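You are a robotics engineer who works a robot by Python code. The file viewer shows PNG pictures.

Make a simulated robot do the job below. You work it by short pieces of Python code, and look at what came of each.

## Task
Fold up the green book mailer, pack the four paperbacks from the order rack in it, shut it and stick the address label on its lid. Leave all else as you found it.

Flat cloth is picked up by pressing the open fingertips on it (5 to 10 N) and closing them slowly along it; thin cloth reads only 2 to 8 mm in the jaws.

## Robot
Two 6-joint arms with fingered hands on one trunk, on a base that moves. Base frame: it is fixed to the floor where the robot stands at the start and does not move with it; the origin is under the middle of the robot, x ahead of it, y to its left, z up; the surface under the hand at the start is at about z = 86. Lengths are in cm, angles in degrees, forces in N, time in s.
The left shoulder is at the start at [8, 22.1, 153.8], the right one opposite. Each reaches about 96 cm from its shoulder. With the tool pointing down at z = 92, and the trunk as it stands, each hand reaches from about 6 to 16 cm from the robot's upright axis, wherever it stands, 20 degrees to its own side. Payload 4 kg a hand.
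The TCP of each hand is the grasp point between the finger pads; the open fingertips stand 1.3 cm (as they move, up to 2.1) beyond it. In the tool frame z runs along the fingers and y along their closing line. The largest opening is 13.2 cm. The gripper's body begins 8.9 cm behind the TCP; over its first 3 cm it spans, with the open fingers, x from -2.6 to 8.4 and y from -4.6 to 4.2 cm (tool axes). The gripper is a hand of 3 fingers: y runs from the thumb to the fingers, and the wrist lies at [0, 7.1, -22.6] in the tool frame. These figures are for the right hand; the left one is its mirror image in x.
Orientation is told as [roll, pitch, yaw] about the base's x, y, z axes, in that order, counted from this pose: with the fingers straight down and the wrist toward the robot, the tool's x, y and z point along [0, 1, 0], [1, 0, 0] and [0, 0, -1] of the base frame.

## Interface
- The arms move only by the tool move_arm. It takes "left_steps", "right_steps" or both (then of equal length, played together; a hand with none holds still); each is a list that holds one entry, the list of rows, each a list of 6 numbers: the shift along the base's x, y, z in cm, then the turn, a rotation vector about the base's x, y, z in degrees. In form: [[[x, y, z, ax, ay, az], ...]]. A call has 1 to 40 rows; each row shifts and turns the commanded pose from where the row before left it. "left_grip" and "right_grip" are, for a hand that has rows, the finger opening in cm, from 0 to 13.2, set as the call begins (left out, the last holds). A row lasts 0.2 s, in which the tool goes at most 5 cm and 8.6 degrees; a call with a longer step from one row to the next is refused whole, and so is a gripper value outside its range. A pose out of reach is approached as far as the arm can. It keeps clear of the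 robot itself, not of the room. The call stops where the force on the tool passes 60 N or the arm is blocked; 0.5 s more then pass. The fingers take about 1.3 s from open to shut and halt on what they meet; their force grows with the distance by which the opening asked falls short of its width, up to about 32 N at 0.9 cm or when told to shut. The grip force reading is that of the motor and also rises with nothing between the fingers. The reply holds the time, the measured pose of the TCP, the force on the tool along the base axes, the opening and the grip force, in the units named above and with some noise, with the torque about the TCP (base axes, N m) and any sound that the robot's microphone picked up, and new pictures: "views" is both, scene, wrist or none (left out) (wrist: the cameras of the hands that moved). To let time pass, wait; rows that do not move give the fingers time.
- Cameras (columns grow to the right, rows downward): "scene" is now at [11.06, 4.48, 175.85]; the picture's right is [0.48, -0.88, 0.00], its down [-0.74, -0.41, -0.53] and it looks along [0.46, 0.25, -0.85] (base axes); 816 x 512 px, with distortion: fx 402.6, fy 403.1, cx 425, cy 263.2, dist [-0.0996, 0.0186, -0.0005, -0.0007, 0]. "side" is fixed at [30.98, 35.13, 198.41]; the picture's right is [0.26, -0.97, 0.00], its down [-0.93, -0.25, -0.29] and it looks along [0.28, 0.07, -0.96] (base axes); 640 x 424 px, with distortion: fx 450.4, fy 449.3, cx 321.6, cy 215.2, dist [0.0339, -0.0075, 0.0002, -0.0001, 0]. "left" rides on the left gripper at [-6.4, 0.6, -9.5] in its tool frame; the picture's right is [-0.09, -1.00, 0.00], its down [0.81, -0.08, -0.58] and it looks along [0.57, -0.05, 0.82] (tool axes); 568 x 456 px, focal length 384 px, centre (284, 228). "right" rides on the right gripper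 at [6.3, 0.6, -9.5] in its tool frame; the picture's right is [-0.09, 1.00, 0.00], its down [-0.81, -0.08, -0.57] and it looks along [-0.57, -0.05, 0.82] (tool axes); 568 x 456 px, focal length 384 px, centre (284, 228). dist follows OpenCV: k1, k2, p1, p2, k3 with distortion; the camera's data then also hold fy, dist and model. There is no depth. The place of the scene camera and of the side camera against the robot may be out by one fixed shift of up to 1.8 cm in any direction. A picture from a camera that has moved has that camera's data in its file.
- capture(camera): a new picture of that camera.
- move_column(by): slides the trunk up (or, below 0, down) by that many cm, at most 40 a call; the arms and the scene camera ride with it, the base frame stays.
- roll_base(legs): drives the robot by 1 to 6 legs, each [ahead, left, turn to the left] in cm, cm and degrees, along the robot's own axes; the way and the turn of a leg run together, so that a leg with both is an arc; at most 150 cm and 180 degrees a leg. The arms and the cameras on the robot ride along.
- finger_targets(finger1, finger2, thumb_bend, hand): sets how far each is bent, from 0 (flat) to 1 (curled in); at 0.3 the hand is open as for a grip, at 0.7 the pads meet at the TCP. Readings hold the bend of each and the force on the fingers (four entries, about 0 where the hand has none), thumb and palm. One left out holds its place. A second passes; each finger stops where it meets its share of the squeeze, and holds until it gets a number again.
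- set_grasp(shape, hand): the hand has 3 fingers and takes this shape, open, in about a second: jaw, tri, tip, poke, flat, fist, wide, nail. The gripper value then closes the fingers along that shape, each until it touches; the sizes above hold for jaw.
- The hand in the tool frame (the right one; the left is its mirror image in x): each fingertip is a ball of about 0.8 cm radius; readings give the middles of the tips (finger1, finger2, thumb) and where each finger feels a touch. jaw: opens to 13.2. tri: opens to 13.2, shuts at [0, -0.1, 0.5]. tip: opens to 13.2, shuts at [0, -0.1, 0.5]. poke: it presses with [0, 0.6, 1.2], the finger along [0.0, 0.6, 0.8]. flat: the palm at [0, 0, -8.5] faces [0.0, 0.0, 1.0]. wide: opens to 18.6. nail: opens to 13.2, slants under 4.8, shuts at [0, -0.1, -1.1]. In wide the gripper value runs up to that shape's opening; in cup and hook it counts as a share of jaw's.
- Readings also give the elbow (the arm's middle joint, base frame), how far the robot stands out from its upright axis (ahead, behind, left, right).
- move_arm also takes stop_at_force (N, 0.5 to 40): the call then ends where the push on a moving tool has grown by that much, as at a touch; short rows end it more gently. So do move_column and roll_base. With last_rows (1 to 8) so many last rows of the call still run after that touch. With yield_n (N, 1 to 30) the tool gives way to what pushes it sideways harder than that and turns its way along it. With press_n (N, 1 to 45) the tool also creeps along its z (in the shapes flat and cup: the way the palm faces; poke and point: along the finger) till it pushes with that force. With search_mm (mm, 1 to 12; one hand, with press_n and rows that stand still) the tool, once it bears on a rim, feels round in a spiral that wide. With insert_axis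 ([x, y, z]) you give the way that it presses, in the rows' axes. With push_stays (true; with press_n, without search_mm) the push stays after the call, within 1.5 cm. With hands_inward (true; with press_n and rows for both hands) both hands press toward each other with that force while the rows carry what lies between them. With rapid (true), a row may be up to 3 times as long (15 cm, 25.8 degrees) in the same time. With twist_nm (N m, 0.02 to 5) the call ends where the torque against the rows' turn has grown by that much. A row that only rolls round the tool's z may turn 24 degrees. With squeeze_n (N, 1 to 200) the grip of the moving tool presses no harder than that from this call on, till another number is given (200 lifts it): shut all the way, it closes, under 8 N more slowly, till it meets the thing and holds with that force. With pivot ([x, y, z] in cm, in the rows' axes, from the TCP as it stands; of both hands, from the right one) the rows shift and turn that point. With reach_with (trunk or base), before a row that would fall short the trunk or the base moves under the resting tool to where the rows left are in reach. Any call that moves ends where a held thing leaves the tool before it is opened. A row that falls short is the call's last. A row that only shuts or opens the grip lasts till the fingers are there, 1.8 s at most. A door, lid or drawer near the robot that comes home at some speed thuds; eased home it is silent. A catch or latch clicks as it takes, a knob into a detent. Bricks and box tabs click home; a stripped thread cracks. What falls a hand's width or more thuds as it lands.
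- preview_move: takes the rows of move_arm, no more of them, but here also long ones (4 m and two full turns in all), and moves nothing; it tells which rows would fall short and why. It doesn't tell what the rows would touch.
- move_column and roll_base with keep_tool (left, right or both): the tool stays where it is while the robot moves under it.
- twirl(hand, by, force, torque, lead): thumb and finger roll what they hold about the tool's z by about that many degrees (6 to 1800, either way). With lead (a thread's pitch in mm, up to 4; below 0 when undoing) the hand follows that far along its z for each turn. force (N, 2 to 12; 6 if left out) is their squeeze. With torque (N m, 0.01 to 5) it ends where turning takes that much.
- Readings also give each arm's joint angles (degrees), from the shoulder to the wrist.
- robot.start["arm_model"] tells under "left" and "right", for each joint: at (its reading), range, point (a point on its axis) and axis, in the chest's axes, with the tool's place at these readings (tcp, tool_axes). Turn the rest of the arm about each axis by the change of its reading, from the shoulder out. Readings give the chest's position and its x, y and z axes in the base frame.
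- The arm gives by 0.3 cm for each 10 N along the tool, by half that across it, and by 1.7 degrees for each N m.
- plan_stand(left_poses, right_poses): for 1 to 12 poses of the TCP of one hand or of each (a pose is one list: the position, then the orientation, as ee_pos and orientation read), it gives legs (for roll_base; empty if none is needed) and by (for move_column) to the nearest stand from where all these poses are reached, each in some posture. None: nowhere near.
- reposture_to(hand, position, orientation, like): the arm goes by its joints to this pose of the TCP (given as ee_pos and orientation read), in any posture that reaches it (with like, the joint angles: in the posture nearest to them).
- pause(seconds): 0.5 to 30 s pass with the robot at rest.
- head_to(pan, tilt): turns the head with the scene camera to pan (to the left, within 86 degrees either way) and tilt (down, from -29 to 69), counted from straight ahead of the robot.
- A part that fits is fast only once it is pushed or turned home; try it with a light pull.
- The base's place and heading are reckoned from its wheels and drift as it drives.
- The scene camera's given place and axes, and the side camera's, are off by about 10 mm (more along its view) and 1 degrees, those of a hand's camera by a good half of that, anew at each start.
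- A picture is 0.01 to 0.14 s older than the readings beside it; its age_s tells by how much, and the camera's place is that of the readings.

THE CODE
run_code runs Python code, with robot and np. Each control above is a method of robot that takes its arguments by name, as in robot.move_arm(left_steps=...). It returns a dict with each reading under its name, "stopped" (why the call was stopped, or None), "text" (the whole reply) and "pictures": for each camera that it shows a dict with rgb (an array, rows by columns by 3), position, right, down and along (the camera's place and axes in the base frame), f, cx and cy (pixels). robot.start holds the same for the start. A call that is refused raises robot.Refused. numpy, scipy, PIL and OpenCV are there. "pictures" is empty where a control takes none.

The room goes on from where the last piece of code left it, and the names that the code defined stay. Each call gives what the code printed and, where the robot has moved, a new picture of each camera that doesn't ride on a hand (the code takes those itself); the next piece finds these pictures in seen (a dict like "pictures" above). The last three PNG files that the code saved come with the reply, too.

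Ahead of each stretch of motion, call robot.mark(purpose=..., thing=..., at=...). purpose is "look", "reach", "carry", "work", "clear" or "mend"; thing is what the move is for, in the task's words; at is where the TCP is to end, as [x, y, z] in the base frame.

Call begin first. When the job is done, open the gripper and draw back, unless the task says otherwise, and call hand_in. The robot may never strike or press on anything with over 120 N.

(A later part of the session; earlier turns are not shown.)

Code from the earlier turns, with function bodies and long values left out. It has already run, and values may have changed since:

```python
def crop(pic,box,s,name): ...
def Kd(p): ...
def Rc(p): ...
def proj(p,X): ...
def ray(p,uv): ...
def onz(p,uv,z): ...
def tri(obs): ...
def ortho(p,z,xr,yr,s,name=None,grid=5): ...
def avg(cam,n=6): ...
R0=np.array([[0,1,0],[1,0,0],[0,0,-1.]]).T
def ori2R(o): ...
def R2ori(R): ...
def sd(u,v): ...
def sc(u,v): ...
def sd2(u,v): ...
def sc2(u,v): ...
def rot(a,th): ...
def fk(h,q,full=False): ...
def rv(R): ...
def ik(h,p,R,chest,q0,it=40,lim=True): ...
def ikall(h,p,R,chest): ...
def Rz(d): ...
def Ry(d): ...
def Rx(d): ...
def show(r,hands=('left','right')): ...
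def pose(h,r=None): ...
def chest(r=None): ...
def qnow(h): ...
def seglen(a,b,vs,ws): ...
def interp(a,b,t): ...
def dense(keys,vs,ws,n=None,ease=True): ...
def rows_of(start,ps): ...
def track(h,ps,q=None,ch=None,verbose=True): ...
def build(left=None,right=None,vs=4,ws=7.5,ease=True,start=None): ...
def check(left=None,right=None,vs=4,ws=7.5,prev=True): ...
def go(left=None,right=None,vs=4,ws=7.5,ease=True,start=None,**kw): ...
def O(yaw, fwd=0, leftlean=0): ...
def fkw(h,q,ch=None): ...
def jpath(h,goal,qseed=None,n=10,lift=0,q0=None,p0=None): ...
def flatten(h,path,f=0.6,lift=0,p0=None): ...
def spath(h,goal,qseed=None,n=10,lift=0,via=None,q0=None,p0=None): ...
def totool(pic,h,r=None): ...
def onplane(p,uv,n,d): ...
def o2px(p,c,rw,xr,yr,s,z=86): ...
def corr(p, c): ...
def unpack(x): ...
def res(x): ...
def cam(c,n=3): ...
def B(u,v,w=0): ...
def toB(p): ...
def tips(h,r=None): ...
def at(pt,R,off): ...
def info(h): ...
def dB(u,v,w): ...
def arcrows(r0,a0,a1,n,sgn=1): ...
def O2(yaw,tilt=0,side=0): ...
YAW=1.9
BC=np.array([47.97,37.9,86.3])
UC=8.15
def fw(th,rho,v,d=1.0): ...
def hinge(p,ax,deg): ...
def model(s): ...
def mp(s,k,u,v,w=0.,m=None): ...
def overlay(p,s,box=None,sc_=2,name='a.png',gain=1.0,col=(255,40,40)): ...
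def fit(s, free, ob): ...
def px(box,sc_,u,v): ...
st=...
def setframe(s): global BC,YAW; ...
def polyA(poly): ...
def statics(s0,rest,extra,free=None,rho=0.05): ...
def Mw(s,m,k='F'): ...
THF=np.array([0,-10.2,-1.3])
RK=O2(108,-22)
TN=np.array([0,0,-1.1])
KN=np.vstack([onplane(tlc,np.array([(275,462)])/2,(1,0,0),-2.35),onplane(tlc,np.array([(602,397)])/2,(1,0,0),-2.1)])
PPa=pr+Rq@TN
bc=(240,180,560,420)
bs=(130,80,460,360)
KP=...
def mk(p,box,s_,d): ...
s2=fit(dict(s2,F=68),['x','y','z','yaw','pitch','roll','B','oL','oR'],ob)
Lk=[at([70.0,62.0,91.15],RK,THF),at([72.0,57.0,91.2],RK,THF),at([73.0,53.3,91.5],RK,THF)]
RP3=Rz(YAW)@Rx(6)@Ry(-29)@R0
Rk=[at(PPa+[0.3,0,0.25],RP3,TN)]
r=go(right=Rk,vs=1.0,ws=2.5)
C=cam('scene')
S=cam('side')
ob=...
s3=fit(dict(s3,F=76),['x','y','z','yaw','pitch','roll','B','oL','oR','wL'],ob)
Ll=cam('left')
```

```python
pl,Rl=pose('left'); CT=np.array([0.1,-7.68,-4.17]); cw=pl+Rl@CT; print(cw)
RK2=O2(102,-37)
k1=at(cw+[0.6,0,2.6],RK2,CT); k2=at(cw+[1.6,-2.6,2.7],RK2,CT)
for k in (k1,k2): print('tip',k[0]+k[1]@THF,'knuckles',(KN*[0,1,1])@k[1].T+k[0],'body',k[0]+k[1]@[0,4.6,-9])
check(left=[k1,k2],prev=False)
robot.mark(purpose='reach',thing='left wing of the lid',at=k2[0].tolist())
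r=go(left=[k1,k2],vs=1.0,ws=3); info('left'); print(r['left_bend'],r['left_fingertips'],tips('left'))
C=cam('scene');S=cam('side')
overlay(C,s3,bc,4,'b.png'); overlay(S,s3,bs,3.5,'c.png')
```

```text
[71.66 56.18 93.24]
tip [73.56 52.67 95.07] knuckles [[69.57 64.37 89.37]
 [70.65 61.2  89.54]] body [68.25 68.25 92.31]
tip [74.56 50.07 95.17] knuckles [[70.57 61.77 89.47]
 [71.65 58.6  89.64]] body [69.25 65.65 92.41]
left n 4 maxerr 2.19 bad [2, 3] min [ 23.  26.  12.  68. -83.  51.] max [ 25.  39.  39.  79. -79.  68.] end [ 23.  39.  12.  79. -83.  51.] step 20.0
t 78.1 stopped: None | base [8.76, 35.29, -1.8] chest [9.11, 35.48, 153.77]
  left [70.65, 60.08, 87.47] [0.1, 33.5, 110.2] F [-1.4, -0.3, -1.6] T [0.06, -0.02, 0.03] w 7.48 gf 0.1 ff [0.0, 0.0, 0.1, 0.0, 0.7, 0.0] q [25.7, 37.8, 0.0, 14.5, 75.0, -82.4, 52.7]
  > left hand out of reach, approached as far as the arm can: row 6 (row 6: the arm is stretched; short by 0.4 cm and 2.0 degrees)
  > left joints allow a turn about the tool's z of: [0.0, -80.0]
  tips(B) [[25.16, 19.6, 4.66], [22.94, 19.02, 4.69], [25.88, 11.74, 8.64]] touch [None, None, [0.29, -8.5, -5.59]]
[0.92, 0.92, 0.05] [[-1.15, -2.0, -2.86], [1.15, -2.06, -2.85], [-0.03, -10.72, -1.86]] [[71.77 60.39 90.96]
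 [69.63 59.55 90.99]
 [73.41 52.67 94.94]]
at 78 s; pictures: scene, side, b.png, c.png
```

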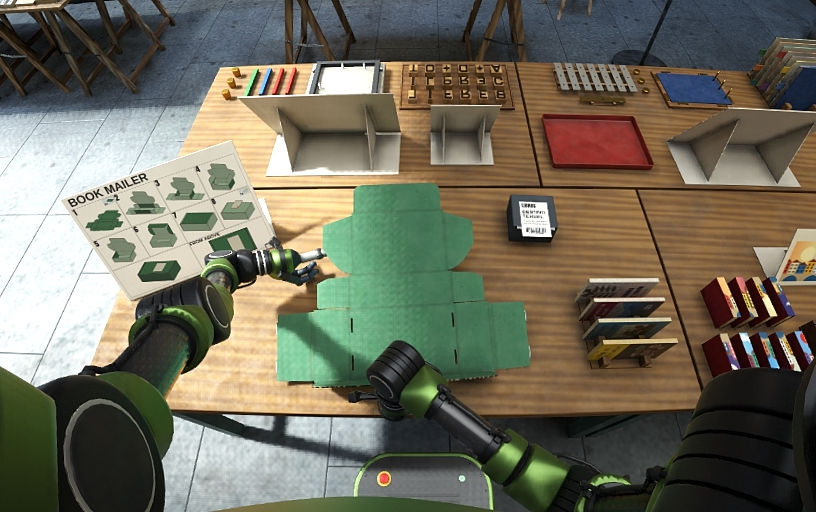

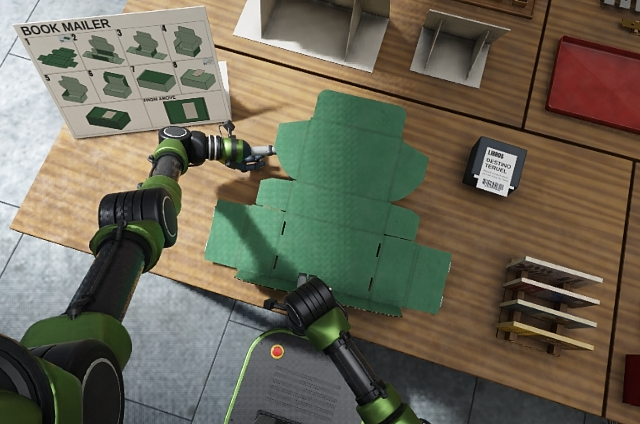

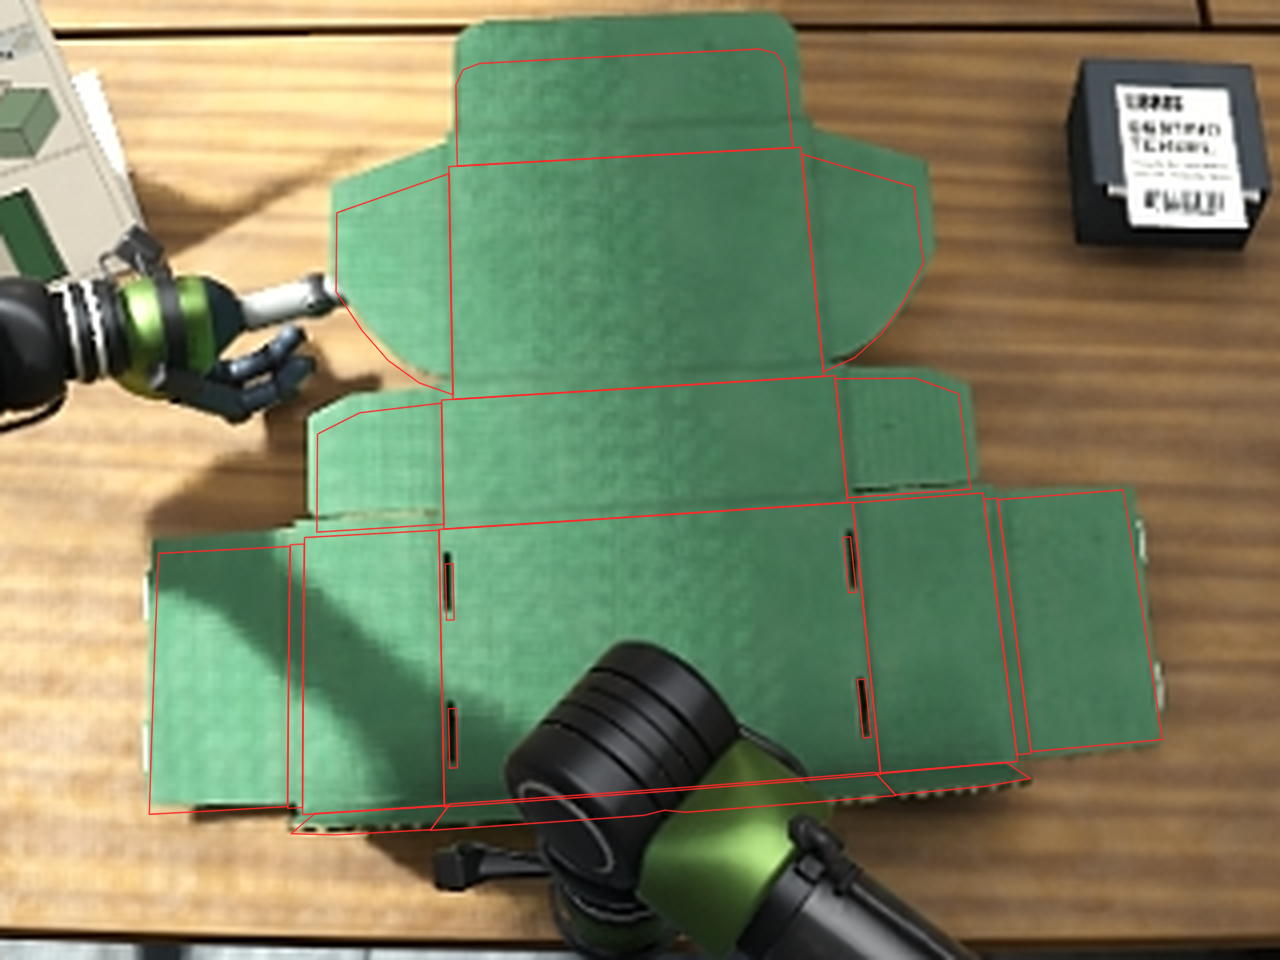

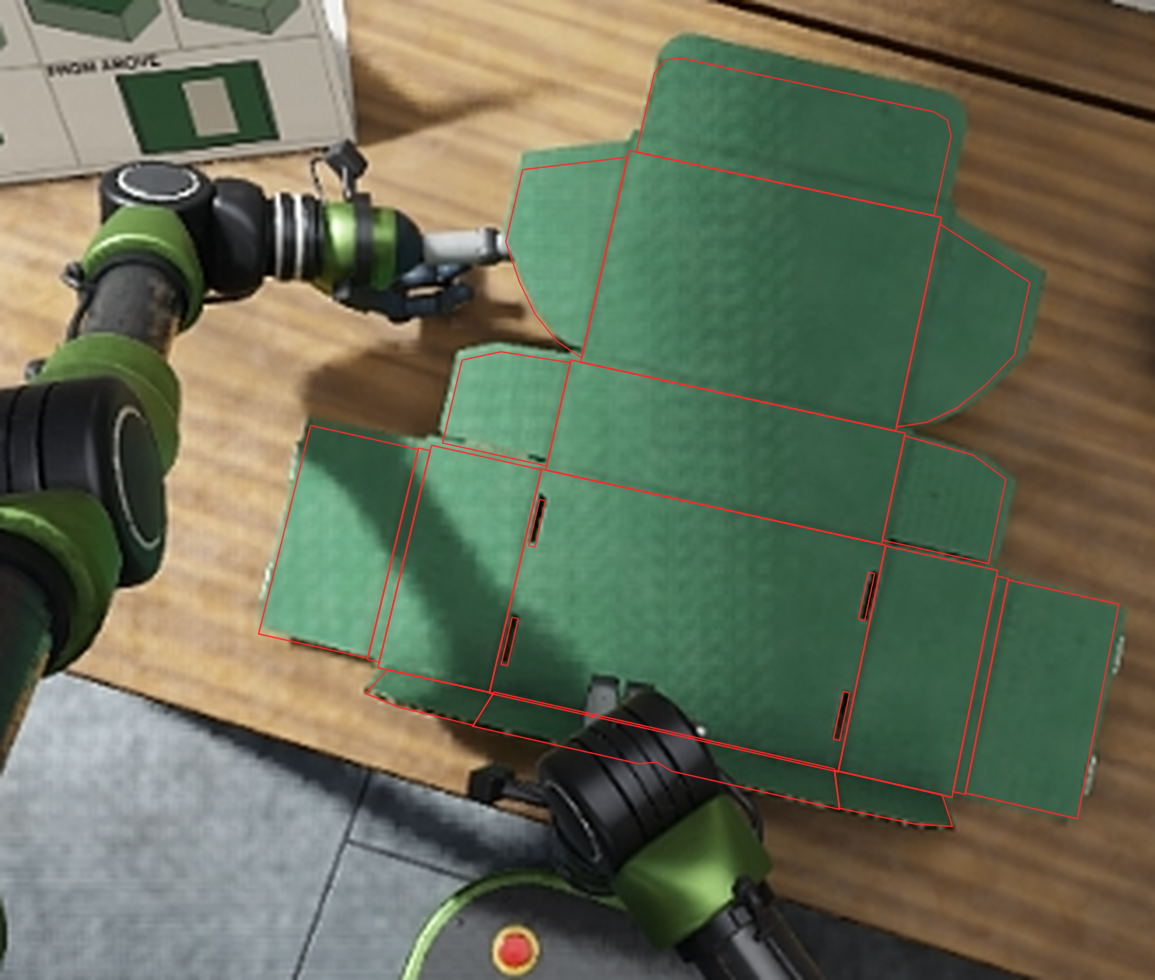

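```python
def safe(left=None,right=None,vs=4,ws=7.5):
    D,stp=build(left,right,vs,ws)
    for h in D: track(h,D[h])
    t=robot.preview_move(**stp)['text']
    if 'every row is in reach' not in t: print(t); raise RuntimeError('not in reach')
setframe(dict(x=51.1,y=37.5,yaw=1.5))
RH=O2(-125,0); HP=(-0.85,-23.2)
pr,Rq=pose('right')
Rk=[(pr+[-0.5,0,1.5],Rq),(pr+[-0.5,-1.5,6.5],O2(-8,28)),(B(-6,-8,12.5),O2(-45,22)),(B(-2.5,-18,11),O2(-90,10)),(B(*HP,6.0),RH)]
safe(right=Rk)
robot.mark(purpose='clear',thing='front wall of the book mailer',at=Rk[1][0].tolist())
r=robot.move_arm(right_steps=[[[0,0,0,0,0,0]]*2],right_grip=4.0); show(r); info('left')
robot.mark(purpose='reach',thing='right side wall, to hold the mailer down',at=B(*HP,1).tolist())
r=go(right=Rk,vs=3.5,right_grip=10.0); info('right'); show(r,('left',)); info('left')
C=cam('scene');S=cam('side');Rr=cam('right')
s4=dict(s3,pitch=-14,z=88.6,B=2,F=88,roll=0)
overlay(C,s4,bc,4,'b.png'); overlay(S,s4,bs,3.5,'c.png'); overlay(Rr,s4,None,2,'a.png')
```

```text
right n 20 maxerr 0.01 bad [] min [ -55.  -10.  104.   11. -110.   46.] max [  6.  -6. 113.  37. -77. 112.] end [  6. -10. 104.  37. -77. 112.] step 9.0
t 80.1 stopped: None | base [8.76, 35.29, -1.8] chest [9.13, 35.49, 153.77]
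  left [70.66, 60.08, 87.45] [0.2, 33.4, 110.3] F [-0.1, 0.0, -0.6] T [0.03, 0.0, 0.04] w 6.35 gf 0.5 ff [0.0, 0.0, 0.1, 0.1, 0.6, 0.0] q [25.7, 37.8, 0.0, 14.6, 75.0, -82.3, 52.8]
  right [41.09, 40.77, 91.27] [6.9, -28.8, 3.8] F [0.3, 0.0, -0.3] T [-0.05, 0.01, 0.01] w 4.01 gf 0.0 ff [0.1, 0.0, 0.1, 0.1, 0.1, 0.0] q [-52.1, -9.0, 0.0, 102.4, 12.1, -97.4, 43.4]
  > right joints allow a turn about the tool's z of: [110.0, -220.0]
  tips(B) [[21.27, 22.34, 4.64], [19.11, 21.55, 4.67], [22.56, 15.0, 6.81]] touch [None, None, [0.25, -7.7, -4.54]]
t 84.8 stopped: None | base [8.76, 35.29, -1.8] chest [9.02, 35.36, 153.93]
  right [50.77, 14.31, 92.41] [-0.4, 0.2, -123.9] F [0.4, -0.8, -0.8] T [0.01, 0.02, -0.03] w 10.0 gf 0.0 ff [0.1, 0.1, 0.0, 0.0, 0.1, 0.0] q [6.4, -10.5, 0.0, 104.7, 36.8, -77.6, 112.6]
  > right joints allow a turn about the tool's z of: [50.0, -60.0]
  tips(B) [[-3.31, -28.59, 5.56], [-5.29, -27.06, 5.59], [2.46, -18.31, 5.77]] touch None
t 84.8 stopped: None | base [8.76, 35.29, -1.8] chest [9.02, 35.36, 153.93]
  left [70.73, 60.08, 87.47] [-0.1, 33.3, 110.4] F [0.3, 0.5, -0.9] T [0.07, 0.03, -0.02] w 7.63 gf 1.0 ff [0.1, 0.1, 0.1, 0.1, 0.5, 0.1] q [25.6, 38.4, 0.0, 13.1, 75.1, -81.9, 51.9]
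  > right joints allow a turn about the tool's z of: [50.0, -60.0]
  tips(B) [[21.33, 22.33, 4.66], [19.17, 21.53, 4.68], [22.78, 14.44, 9.08]] touch [None, None, [0.36, -8.91, -5.24]]
at 85 s; pictures: scene, side, b.png, c.png, a.png
```

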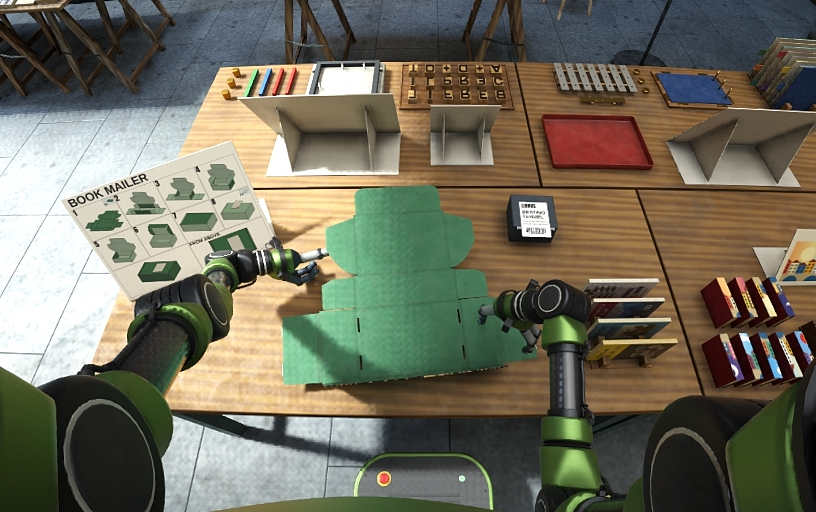

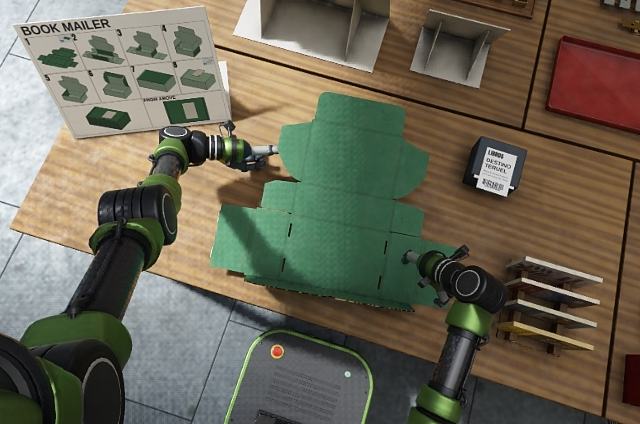

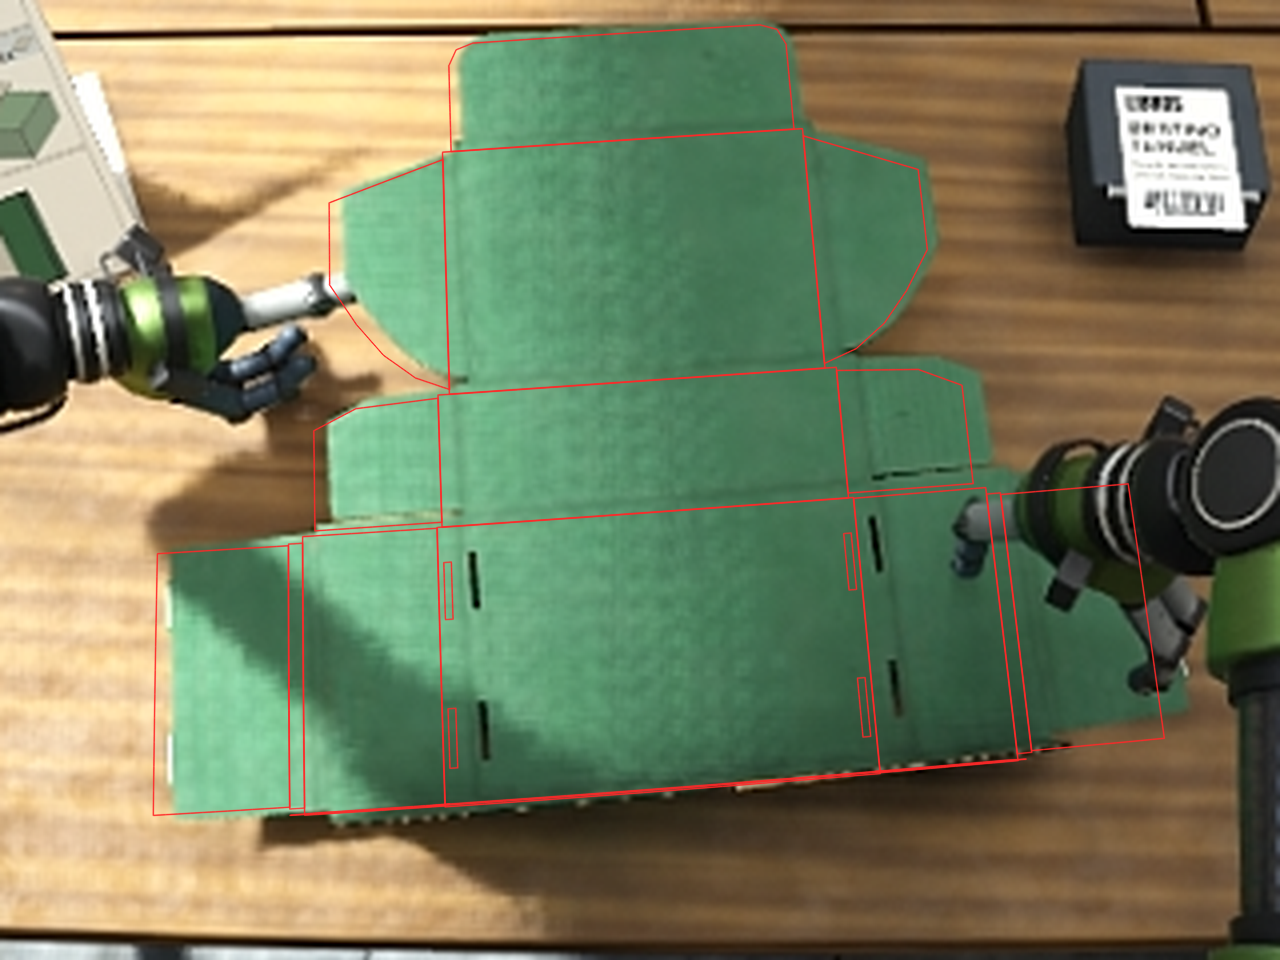

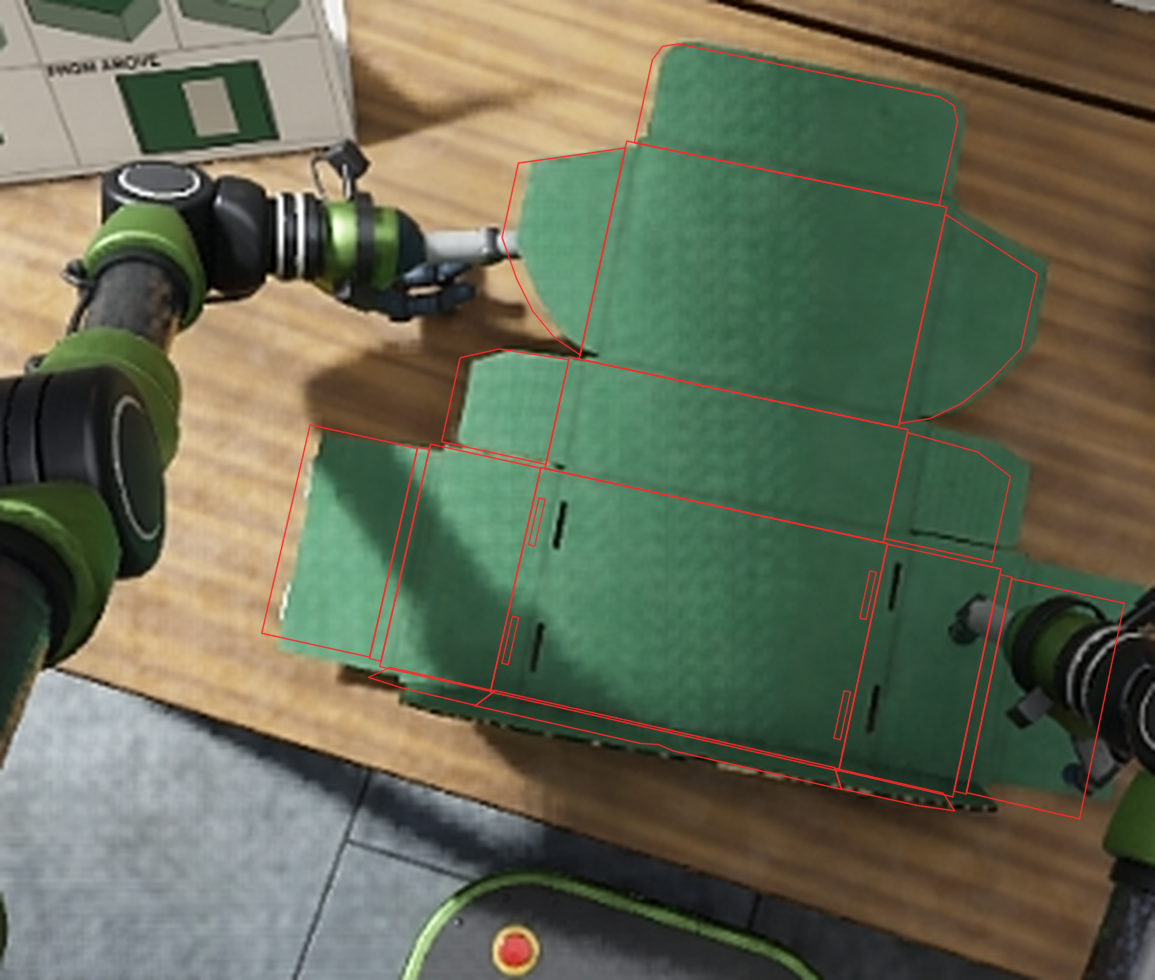

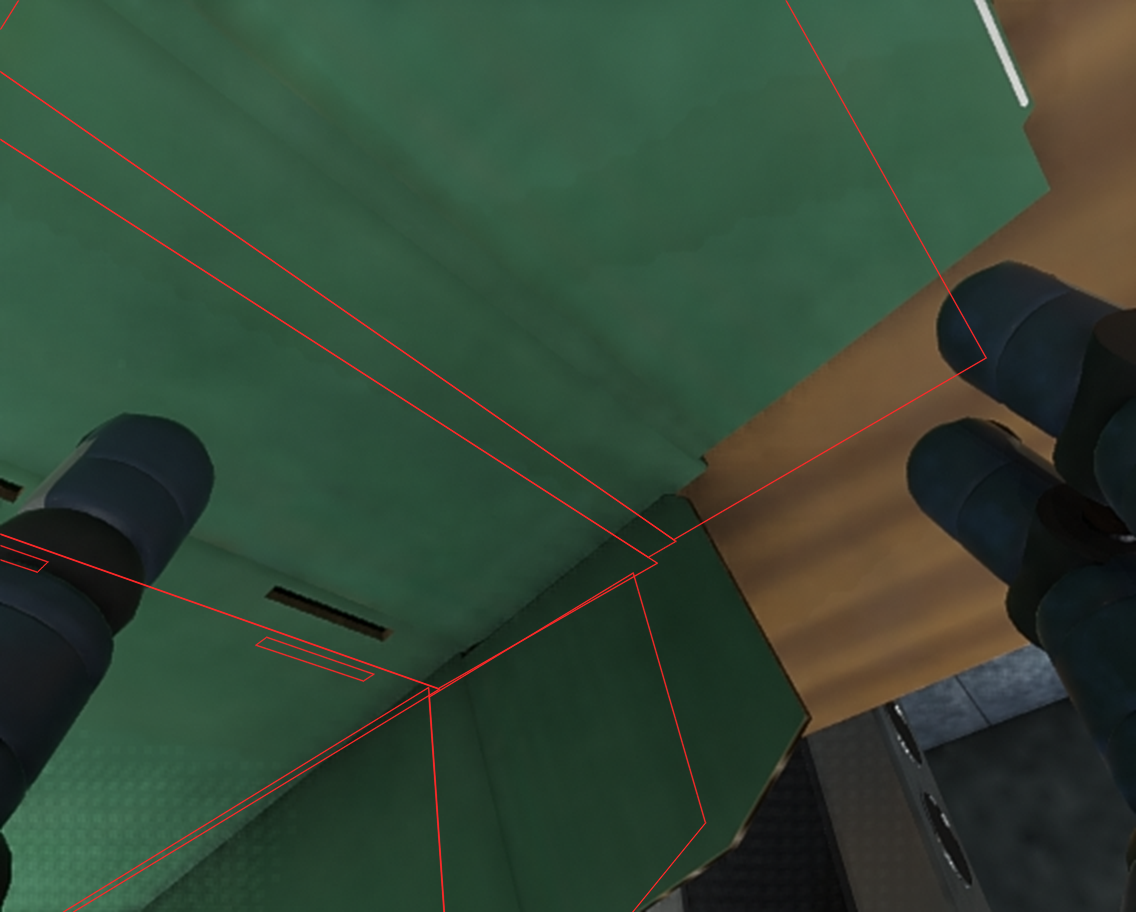

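```python
ob=mk(C,bc,4,dict(wL=(343,192),wR=(926,160),iLf=(171,552),iLn=(174,822),iRn=(1188,711),sBL=(475,580),sFL=(484,730),sBR=(876,544),sFR=(896,687)))+mk(S,bs,3.5,dict(wL=(533,165),wR=(1048,262),iLf=(322,432),iLn=(279,649),sBL=(560,524),sFL=(538,646),sBR=(895,586),sFR=(874,708)))+mk(Rr,(0,0),2,dict(sFR=(329,612),iRn=(1050,189)))
s4=fit(s4,['x','y','z','yaw','pitch','roll','B','oL','oR','wL'],ob)
fc=mp(s4,'base',-8.15,0); print(fc)
cen=fc+Rz(s4['yaw'])@[8.15,0,0]; setframe(dict(x=cen[0],y=cen[1],yaw=s4['yaw'])); print(BC,YAW)
for k,uv in (('wL',(23.5,18.7)),('wL',(24,13))): print(k,uv,mp(s4,k,*uv,-0.3))
RH=O2(-125,0); HP=(-0.6,-22.9)
Rk=[(B(*HP,4.8),RH),(B(*HP,0.9),RH)]
safe(right=Rk)
robot.mark(purpose='work',thing='hold the book mailer down by its right side wall',at=B(*HP,1).tolist())
r=go(right=Rk,vs=0.5,ease=False,stop_at_force=7); info('right')
r=robot.move_arm(right_steps=[[[0,0,0,0,0,0]]*2],press_n=25,push_stays=True,insert_axis=[0,0,-1]); show(r); info('right'); info('left'); print(r['left_fingertips'],r['left_bend'])
C=cam('scene');S=cam('side');Rr=cam('right')
s5=dict(x=BC[0],y=BC[1],yaw=YAW,F=88,B=20)
overlay(C,s5,bc,4,'b.png'); overlay(S,s5,bs,3.5,'c.png'); overlay(Rr,s5,None,2,'a.png')
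```

```text
{'x': 51.51, 'y': 35.6, 'z': 89.43, 'yaw': 5.06, 'pitch': -7.57, 'roll': 4.03, 'B': 8.11, 'oL': 3.58, 'oR': 1.31, 'wL': 15.52} res [0.4 0.2 0.8 0.  0.6 0.2 0.1 1.1 1.4 2.7 0.5 0.6 0.9 0.3 0.  0.6 0.9 1.3 0.6 1.  0.5 0.3 0.5 0.5 0.2 0.3 0.3 0.2 0.2 0.  0.  0.7 0.9 1.  1.3 0.  0.7 0.8]
[43.46 34.89 88.36]
[51.58 35.61 86.3 ] 5.06
wL (23.5, 18.7) [72.05 55.66 97.48]
wL (24, 13) [73.47 50.39 95.77]
right n 2 maxerr 0.00 bad [] min [  8.  -6.  90.  38. -79. 102.] max [  8.  -5.  97.  39. -74. 106.] end [  8.  -5.  90.  39. -74. 102.] step 7.0
t 88.3 stopped: stopped in row 14 (right hand): the force on the tool changed by as much as was asked; the commanded pose now lies on the row's line, as far along as the tool got | base [8.76, 35.29, -1.8] chest [9.06, 35.35, 153.92]
  right [53.32, 12.4, 88.04] [-0.1, 0.6, -119.7] F [-0.5, -0.5, 1.9] T [0.14, -0.02, 0.05] w 9.97 gf 0.1 ff [0.0, 0.0, 0.0, 0.0, 2.3, 0.1] q [9.1, -5.4, 0.0, 92.5, 39.6, -75.8, 102.1]
  > right joints allow a turn about the tool's z of: [50.0, -70.0]
  > stopped in row 14 (right hand): the force on the tool changed by as much as was asked; the commanded pose now lies on the row's line, as far along as the tool got
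  tips(B) [[-2.62, -28.71, 1.16], [-4.62, -27.2, 1.17], [3.14, -18.3, 1.39]] touch [None, None, [-0.53, -6.57, 1.21]]
t 89.3 stopped: None | base [8.75, 35.29, -1.8] chest [8.84, 35.45, 153.81]
  left [70.57, 59.95, 87.65] [-0.1, 33.2, 110.2] F [0.6, 0.6, -2.5] T [0.12, -0.02, -0.01] w 7.36 gf 1.1 ff [0.1, 0.1, 0.0, 0.0, 1.9, 0.1] q [25.6, 38.4, 0.0, 13.0, 75.0, -81.8, 51.9]
  right [53.24, 12.61, 87.83] [0.3, 1.2, -119.6] F [-3.9, -0.8, 17.6] T [0.64, -0.23, 0.03] w 10.05 gf 0.1 ff [1.9, 1.6, 0.0, 0.1, 13.8, 0.0] q [9.4, -5.2, 0.0, 91.5, 40.5, -75.1, 101.1]
  > right joints allow a turn about the tool's z of: [50.0, -70.0]
  tips(B) [[-2.66, -28.5, 0.9], [-4.67, -27.14, 0.9], [2.99, -18.19, 1.23]] touch [[0.98, 6.22, 1.4], [-1.29, 6.19, 1.34], [-0.41, -6.53, 1.29]]
  tips(B) [[22.2, 22.77, 4.84], [19.99, 22.11, 4.86], [23.18, 14.87, 8.68]] touch [None, None, [0.48, -11.34, -2.37]]
[[-1.15, -2.0, -2.86], [1.15, -2.06, -2.85], [-0.04, -10.7, -1.76]] [0.92, 0.92, 0.02]
at 90 s; pictures: scene, side, b.png, c.png, a.png
```

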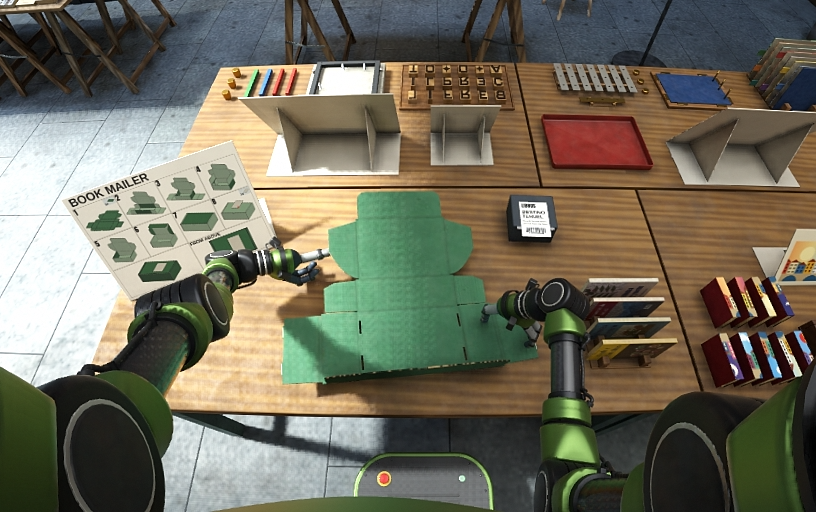

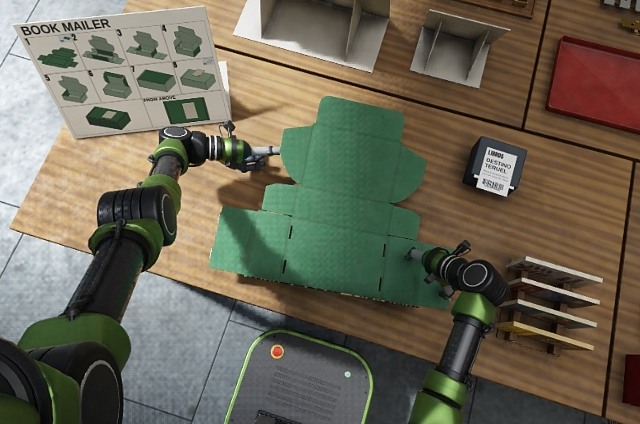

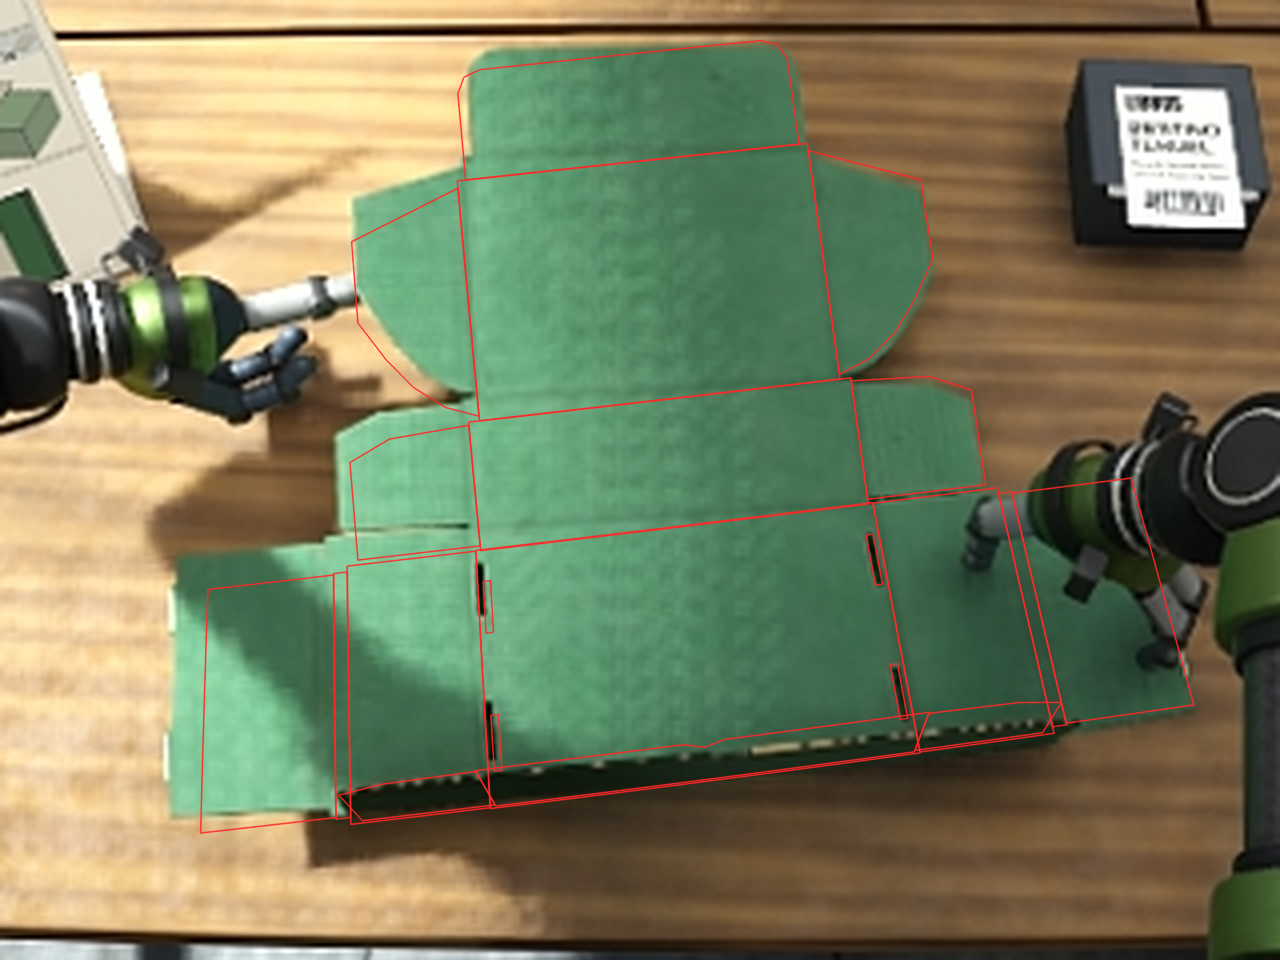

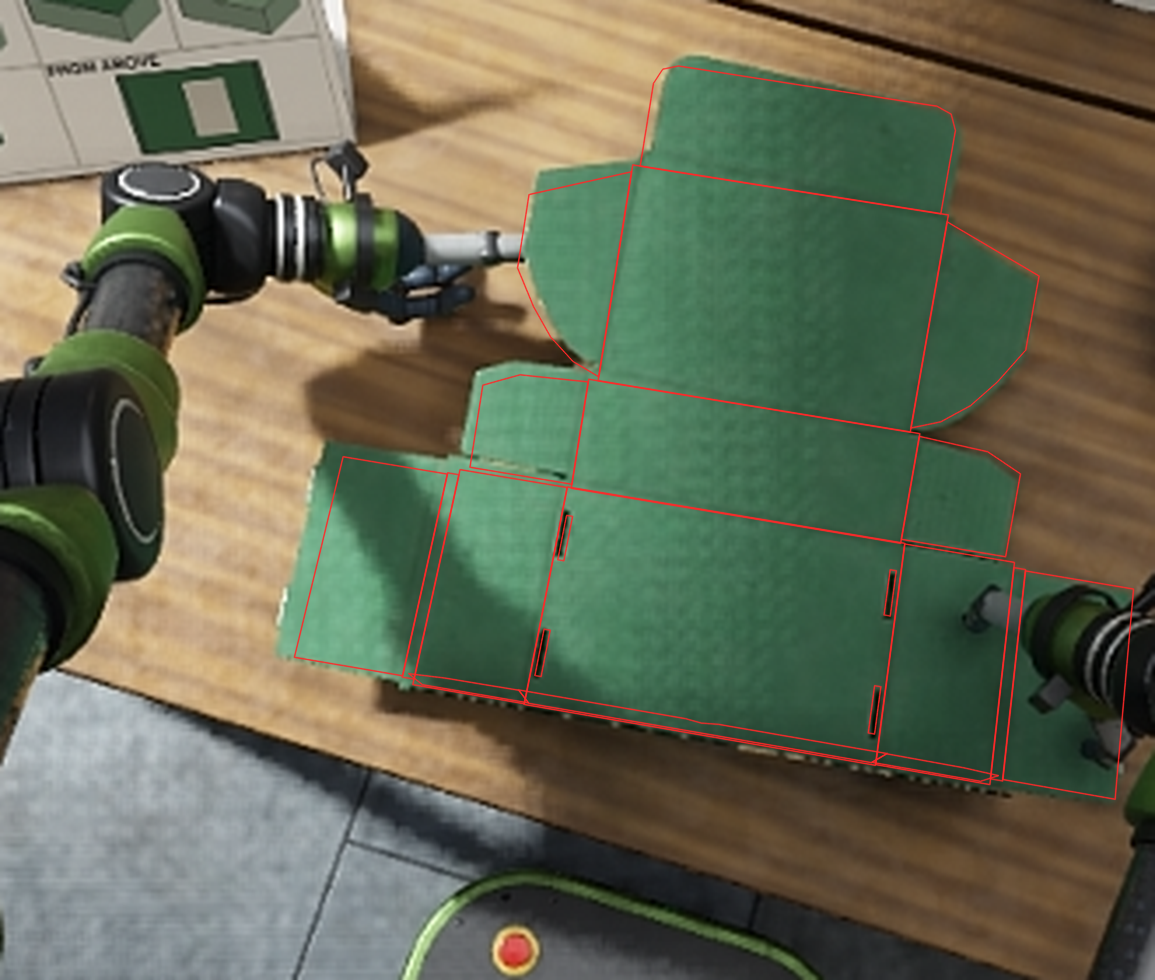

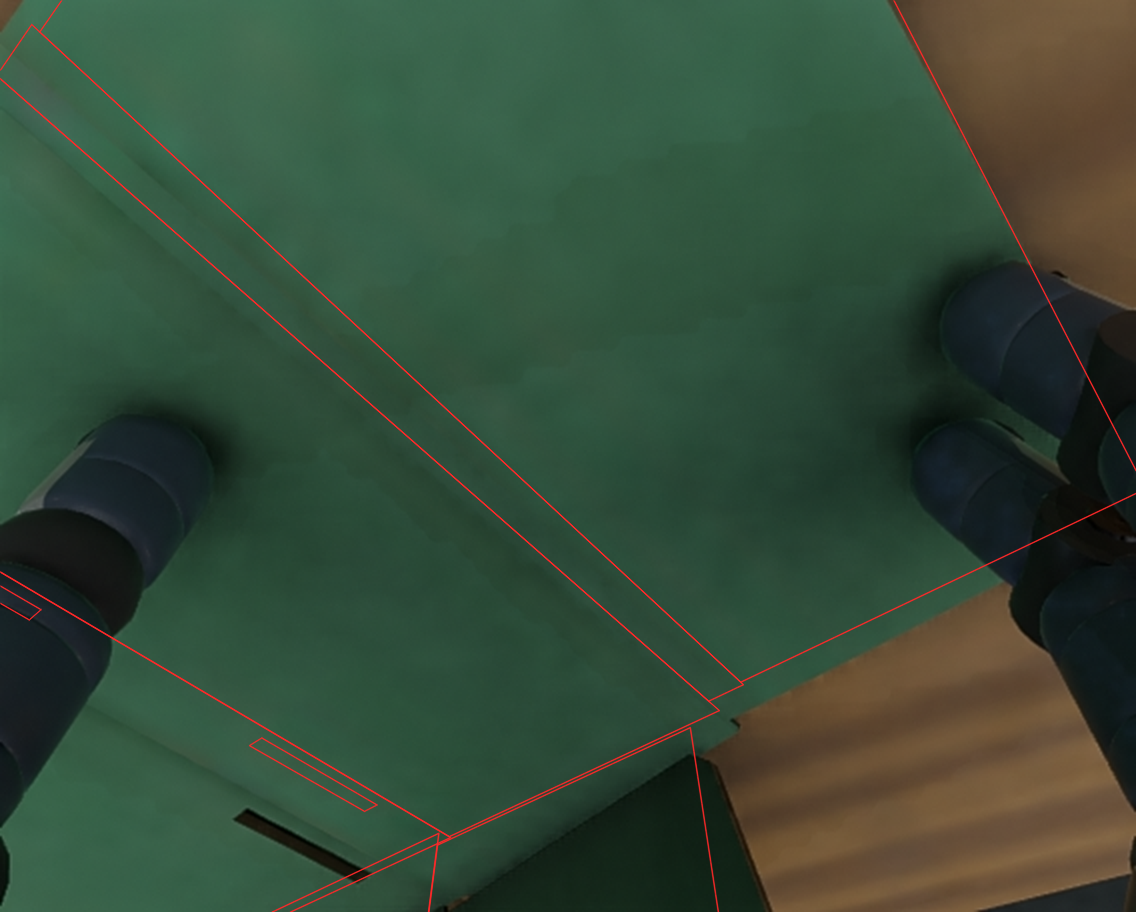

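```python
ob=mk(C,bc,4,dict(wL=(353,200),wR=(920,180),iLf=(177,556),iLn=(171,818),iRn=(1192,709),sBL=(481,589),sFL=(491,731),sBR=(874,559),sFR=(900,692)))+mk(S,bs,3.5,dict(wL=(540,172),wR=(1039,277),iLf=(328,442),iLn=(276,655),sBL=(563,533),sFL=(541,653),sBR=(890,594),sFR=(875,710)))+mk(Rr,(0,0),2,{'sFR':(305,846),('oR',(-8.1,-20.6)):(739,727)})
s5=fit(dict(s5,z=88,roll=7,pitch=0,oR=7),['x','y','z','yaw','pitch','roll','B','oL','oR','wL','lid'],ob)
for k,uv in (('base',(-8.15,12.5)),('base',(-8.15,-12.5)),('base',(8.15,-12.5)),('base',(8.15,12.5)),('iR',(-7.6,-29.3)),('wL',(23.5,18.7)),('wL',(24,13))): print(k,uv,mp(s5,k,*uv,-0.3))
def inpanel(s,k,p): return (np.linalg.inv(model(s)[k][0])@np.r_[p,1])[:3]
print('thumb on wing',inpanel(s5,'wL',tips('left')[2]),'fingers',[inpanel(s5,'wL',t) for t in tips('left')[:2]])
overlay(C,s5,bc,4,'b.png'); Ll=cam('left'); overlay(Ll,s5,None,2,'a.png')
```

```text
{'x': 51.12, 'y': 35.34, 'z': 89.17, 'yaw': 6.58, 'pitch': 2.4, 'roll': 6.79, 'B': 19.3, 'oL': 3.55, 'oR': -1.78, 'wL': 23.98, 'lid': 0.4} res [0.1 0.6 0.3 0.6 0.5 0.6 0.3 1.  0.  0.7 0.3 0.6 0.6 0.2 0.5 1.2 1.4 1.8 0.5 0.4 0.  0.1 0.7 0.  0.1 0.1 0.2 0.3 0.2 0.1 0.6 0.6 1.5 0.1 2.  0.2 2.2 0.6]
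base (-8.15, 12.5) [41.65 46.78 90.69]
base (-8.15, -12.5) [44.38 22.1  87.74]
base (8.15, -12.5) [60.55 23.97 87.05]
base (8.15, 12.5) [57.83 48.64 90.01]
iR (-7.6, -29.3) [46.72  5.66 85.21]
wL (23.5, 18.7) [71.09 54.88 97.92]
wL (24, 13) [72.78 50.11 95.26]
thumb on wing [24.63 14.73 -1.91] fingers [array([22.44, 19.75, -8.84]), array([20.35, 19.51, -7.91])]
at 90 s; pictures: b.png, a.png
```

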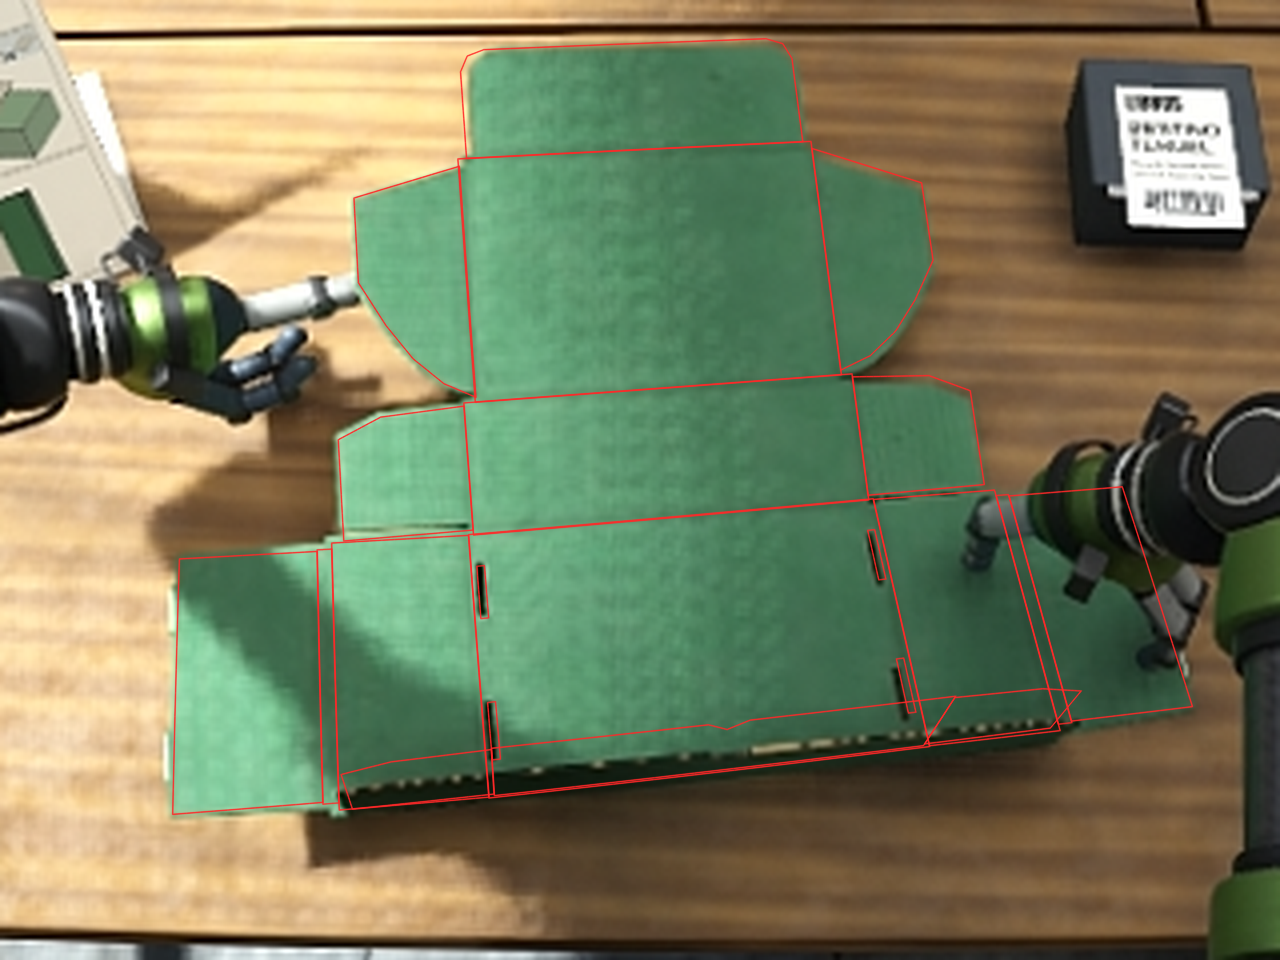

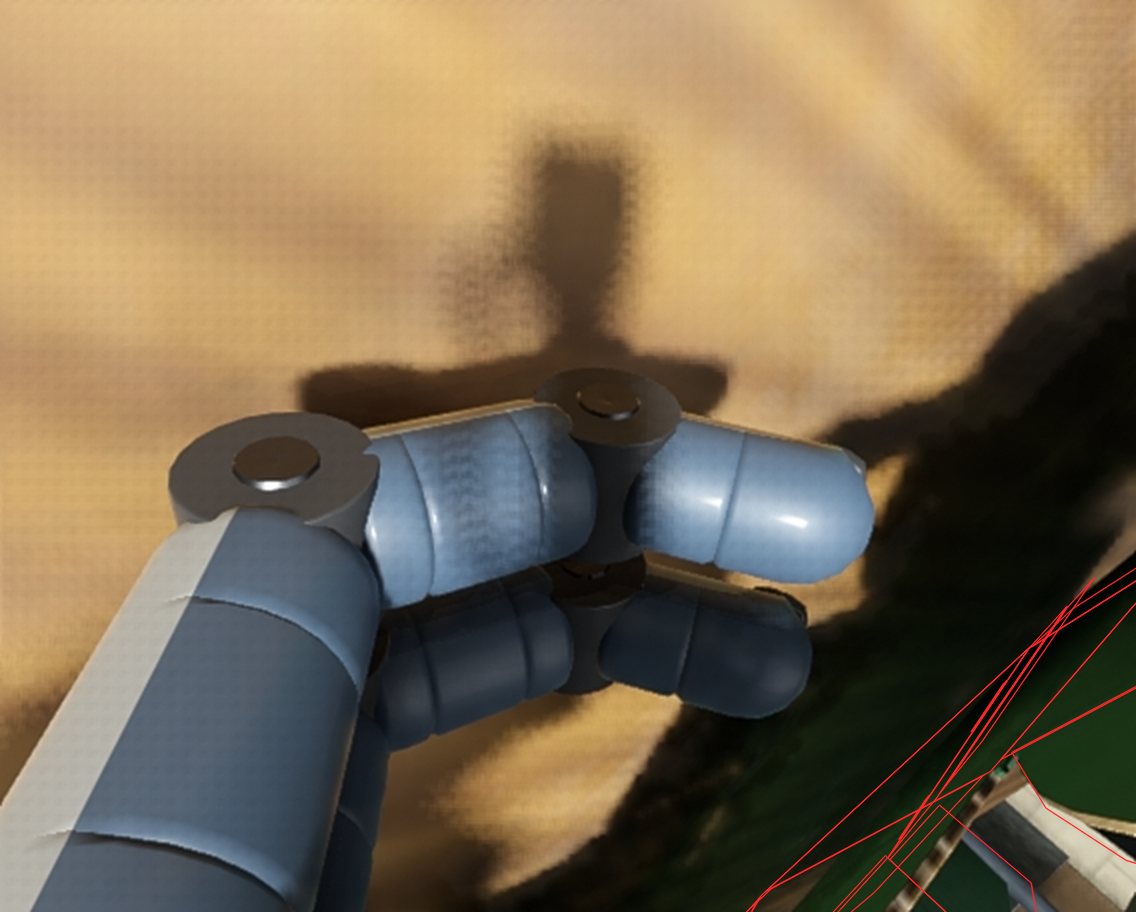

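```python
setframe(dict(x=51.25,y=35.4,yaw=5.5))
THF=np.array([0,-10.5,-1.6])
def bw(ang,r_,v): t=np.radians(ang); return B(UC+r_*np.cos(t),v,r_*np.sin(t))
RK3=O2(103,-32)
Lk=[at(bw(a,r_,v),RK3,THF) for a,r_,v in ((32,17.5,13.4),(36,17.3,12.2),(42,17.0,11.7),(50,16.7,11.5),(58,16.4,11.5),(66,16.1,11.6))]
safe(left=Lk,vs=1.2)
robot.mark(purpose='work',thing='fold up the back wall with the lid',at=Lk[-1][0].tolist())
r=go(left=Lk,vs=1.2); info('left'); show(r,('right',)); info('right'); print(r['left_fingertips'],r['left_bend'])
C=cam('scene');S=cam('side');Rr=cam('right')
s6=dict(x=BC[0],y=BC[1],yaw=YAW,F=88,B=58,lid=14)
overlay(C,s6,bc,4,'b.png'); overlay(S,s6,bs,3.5,'c.png'); overlay(Rr,s6,None,2,'a.png')
```

```text
left n 12 maxerr 0.01 bad [] min [ 23.   8.  19.  72. -92.  56.] max [ 25.  36.  75.  74. -83.  82.] end [ 25.   8.  75.  72. -92.  82.] step 11.0
t 92.5 stopped: None | base [8.76, 35.29, -1.8] chest [8.67, 35.48, 153.94]
  left [62.09, 56.09, 94.08] [0.3, 31.9, 109.2] F [1.5, -0.1, -2.1] T [0.1, 0.17, 0.13] w 7.54 gf 1.3 ff [0.0, 0.0, 0.0, 0.0, 2.4, 0.0] q [24.5, 6.9, 0.0, 76.6, 71.6, -91.1, 83.1]
  > left joints allow a turn about the tool's z of: [40.0, -80.0]
  tips(B) [[13.95, 19.65, 11.26], [11.73, 19.05, 11.29], [14.73, 11.52, 15.19]] touch [None, None, [0.84, -9.6, -3.7]]
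t 92.5 stopped: None | base [8.76, 35.29, -1.8] chest [8.67, 35.48, 153.94]
  right [53.27, 12.64, 87.79] [0.3, 0.9, -119.5] F [-4.6, 0.0, 24.7] T [0.36, -0.06, 0.08] w 10.04 gf 4.9 ff [5.7, 4.0, 0.0, 0.1, 14.6, 0.1] q [9.1, -5.1, 0.0, 91.3, 40.0, -75.0, 101.4]
  > left joints allow a turn about the tool's z of: [40.0, -80.0]
  tips(B) [[-2.49, -28.28, 0.89], [-4.49, -26.91, 0.89], [3.22, -18.0, 1.16]] touch [[1.01, 6.18, 1.38], [-1.26, 6.14, 1.35], [-0.59, -6.45, 1.25]]
[[-1.15, -2.0, -2.86], [1.15, -2.06, -2.85], [0.01, -10.94, -1.92]] [0.92, 0.92, 0.0]
at 93 s; pictures: scene, side, b.png, c.png, a.png
```

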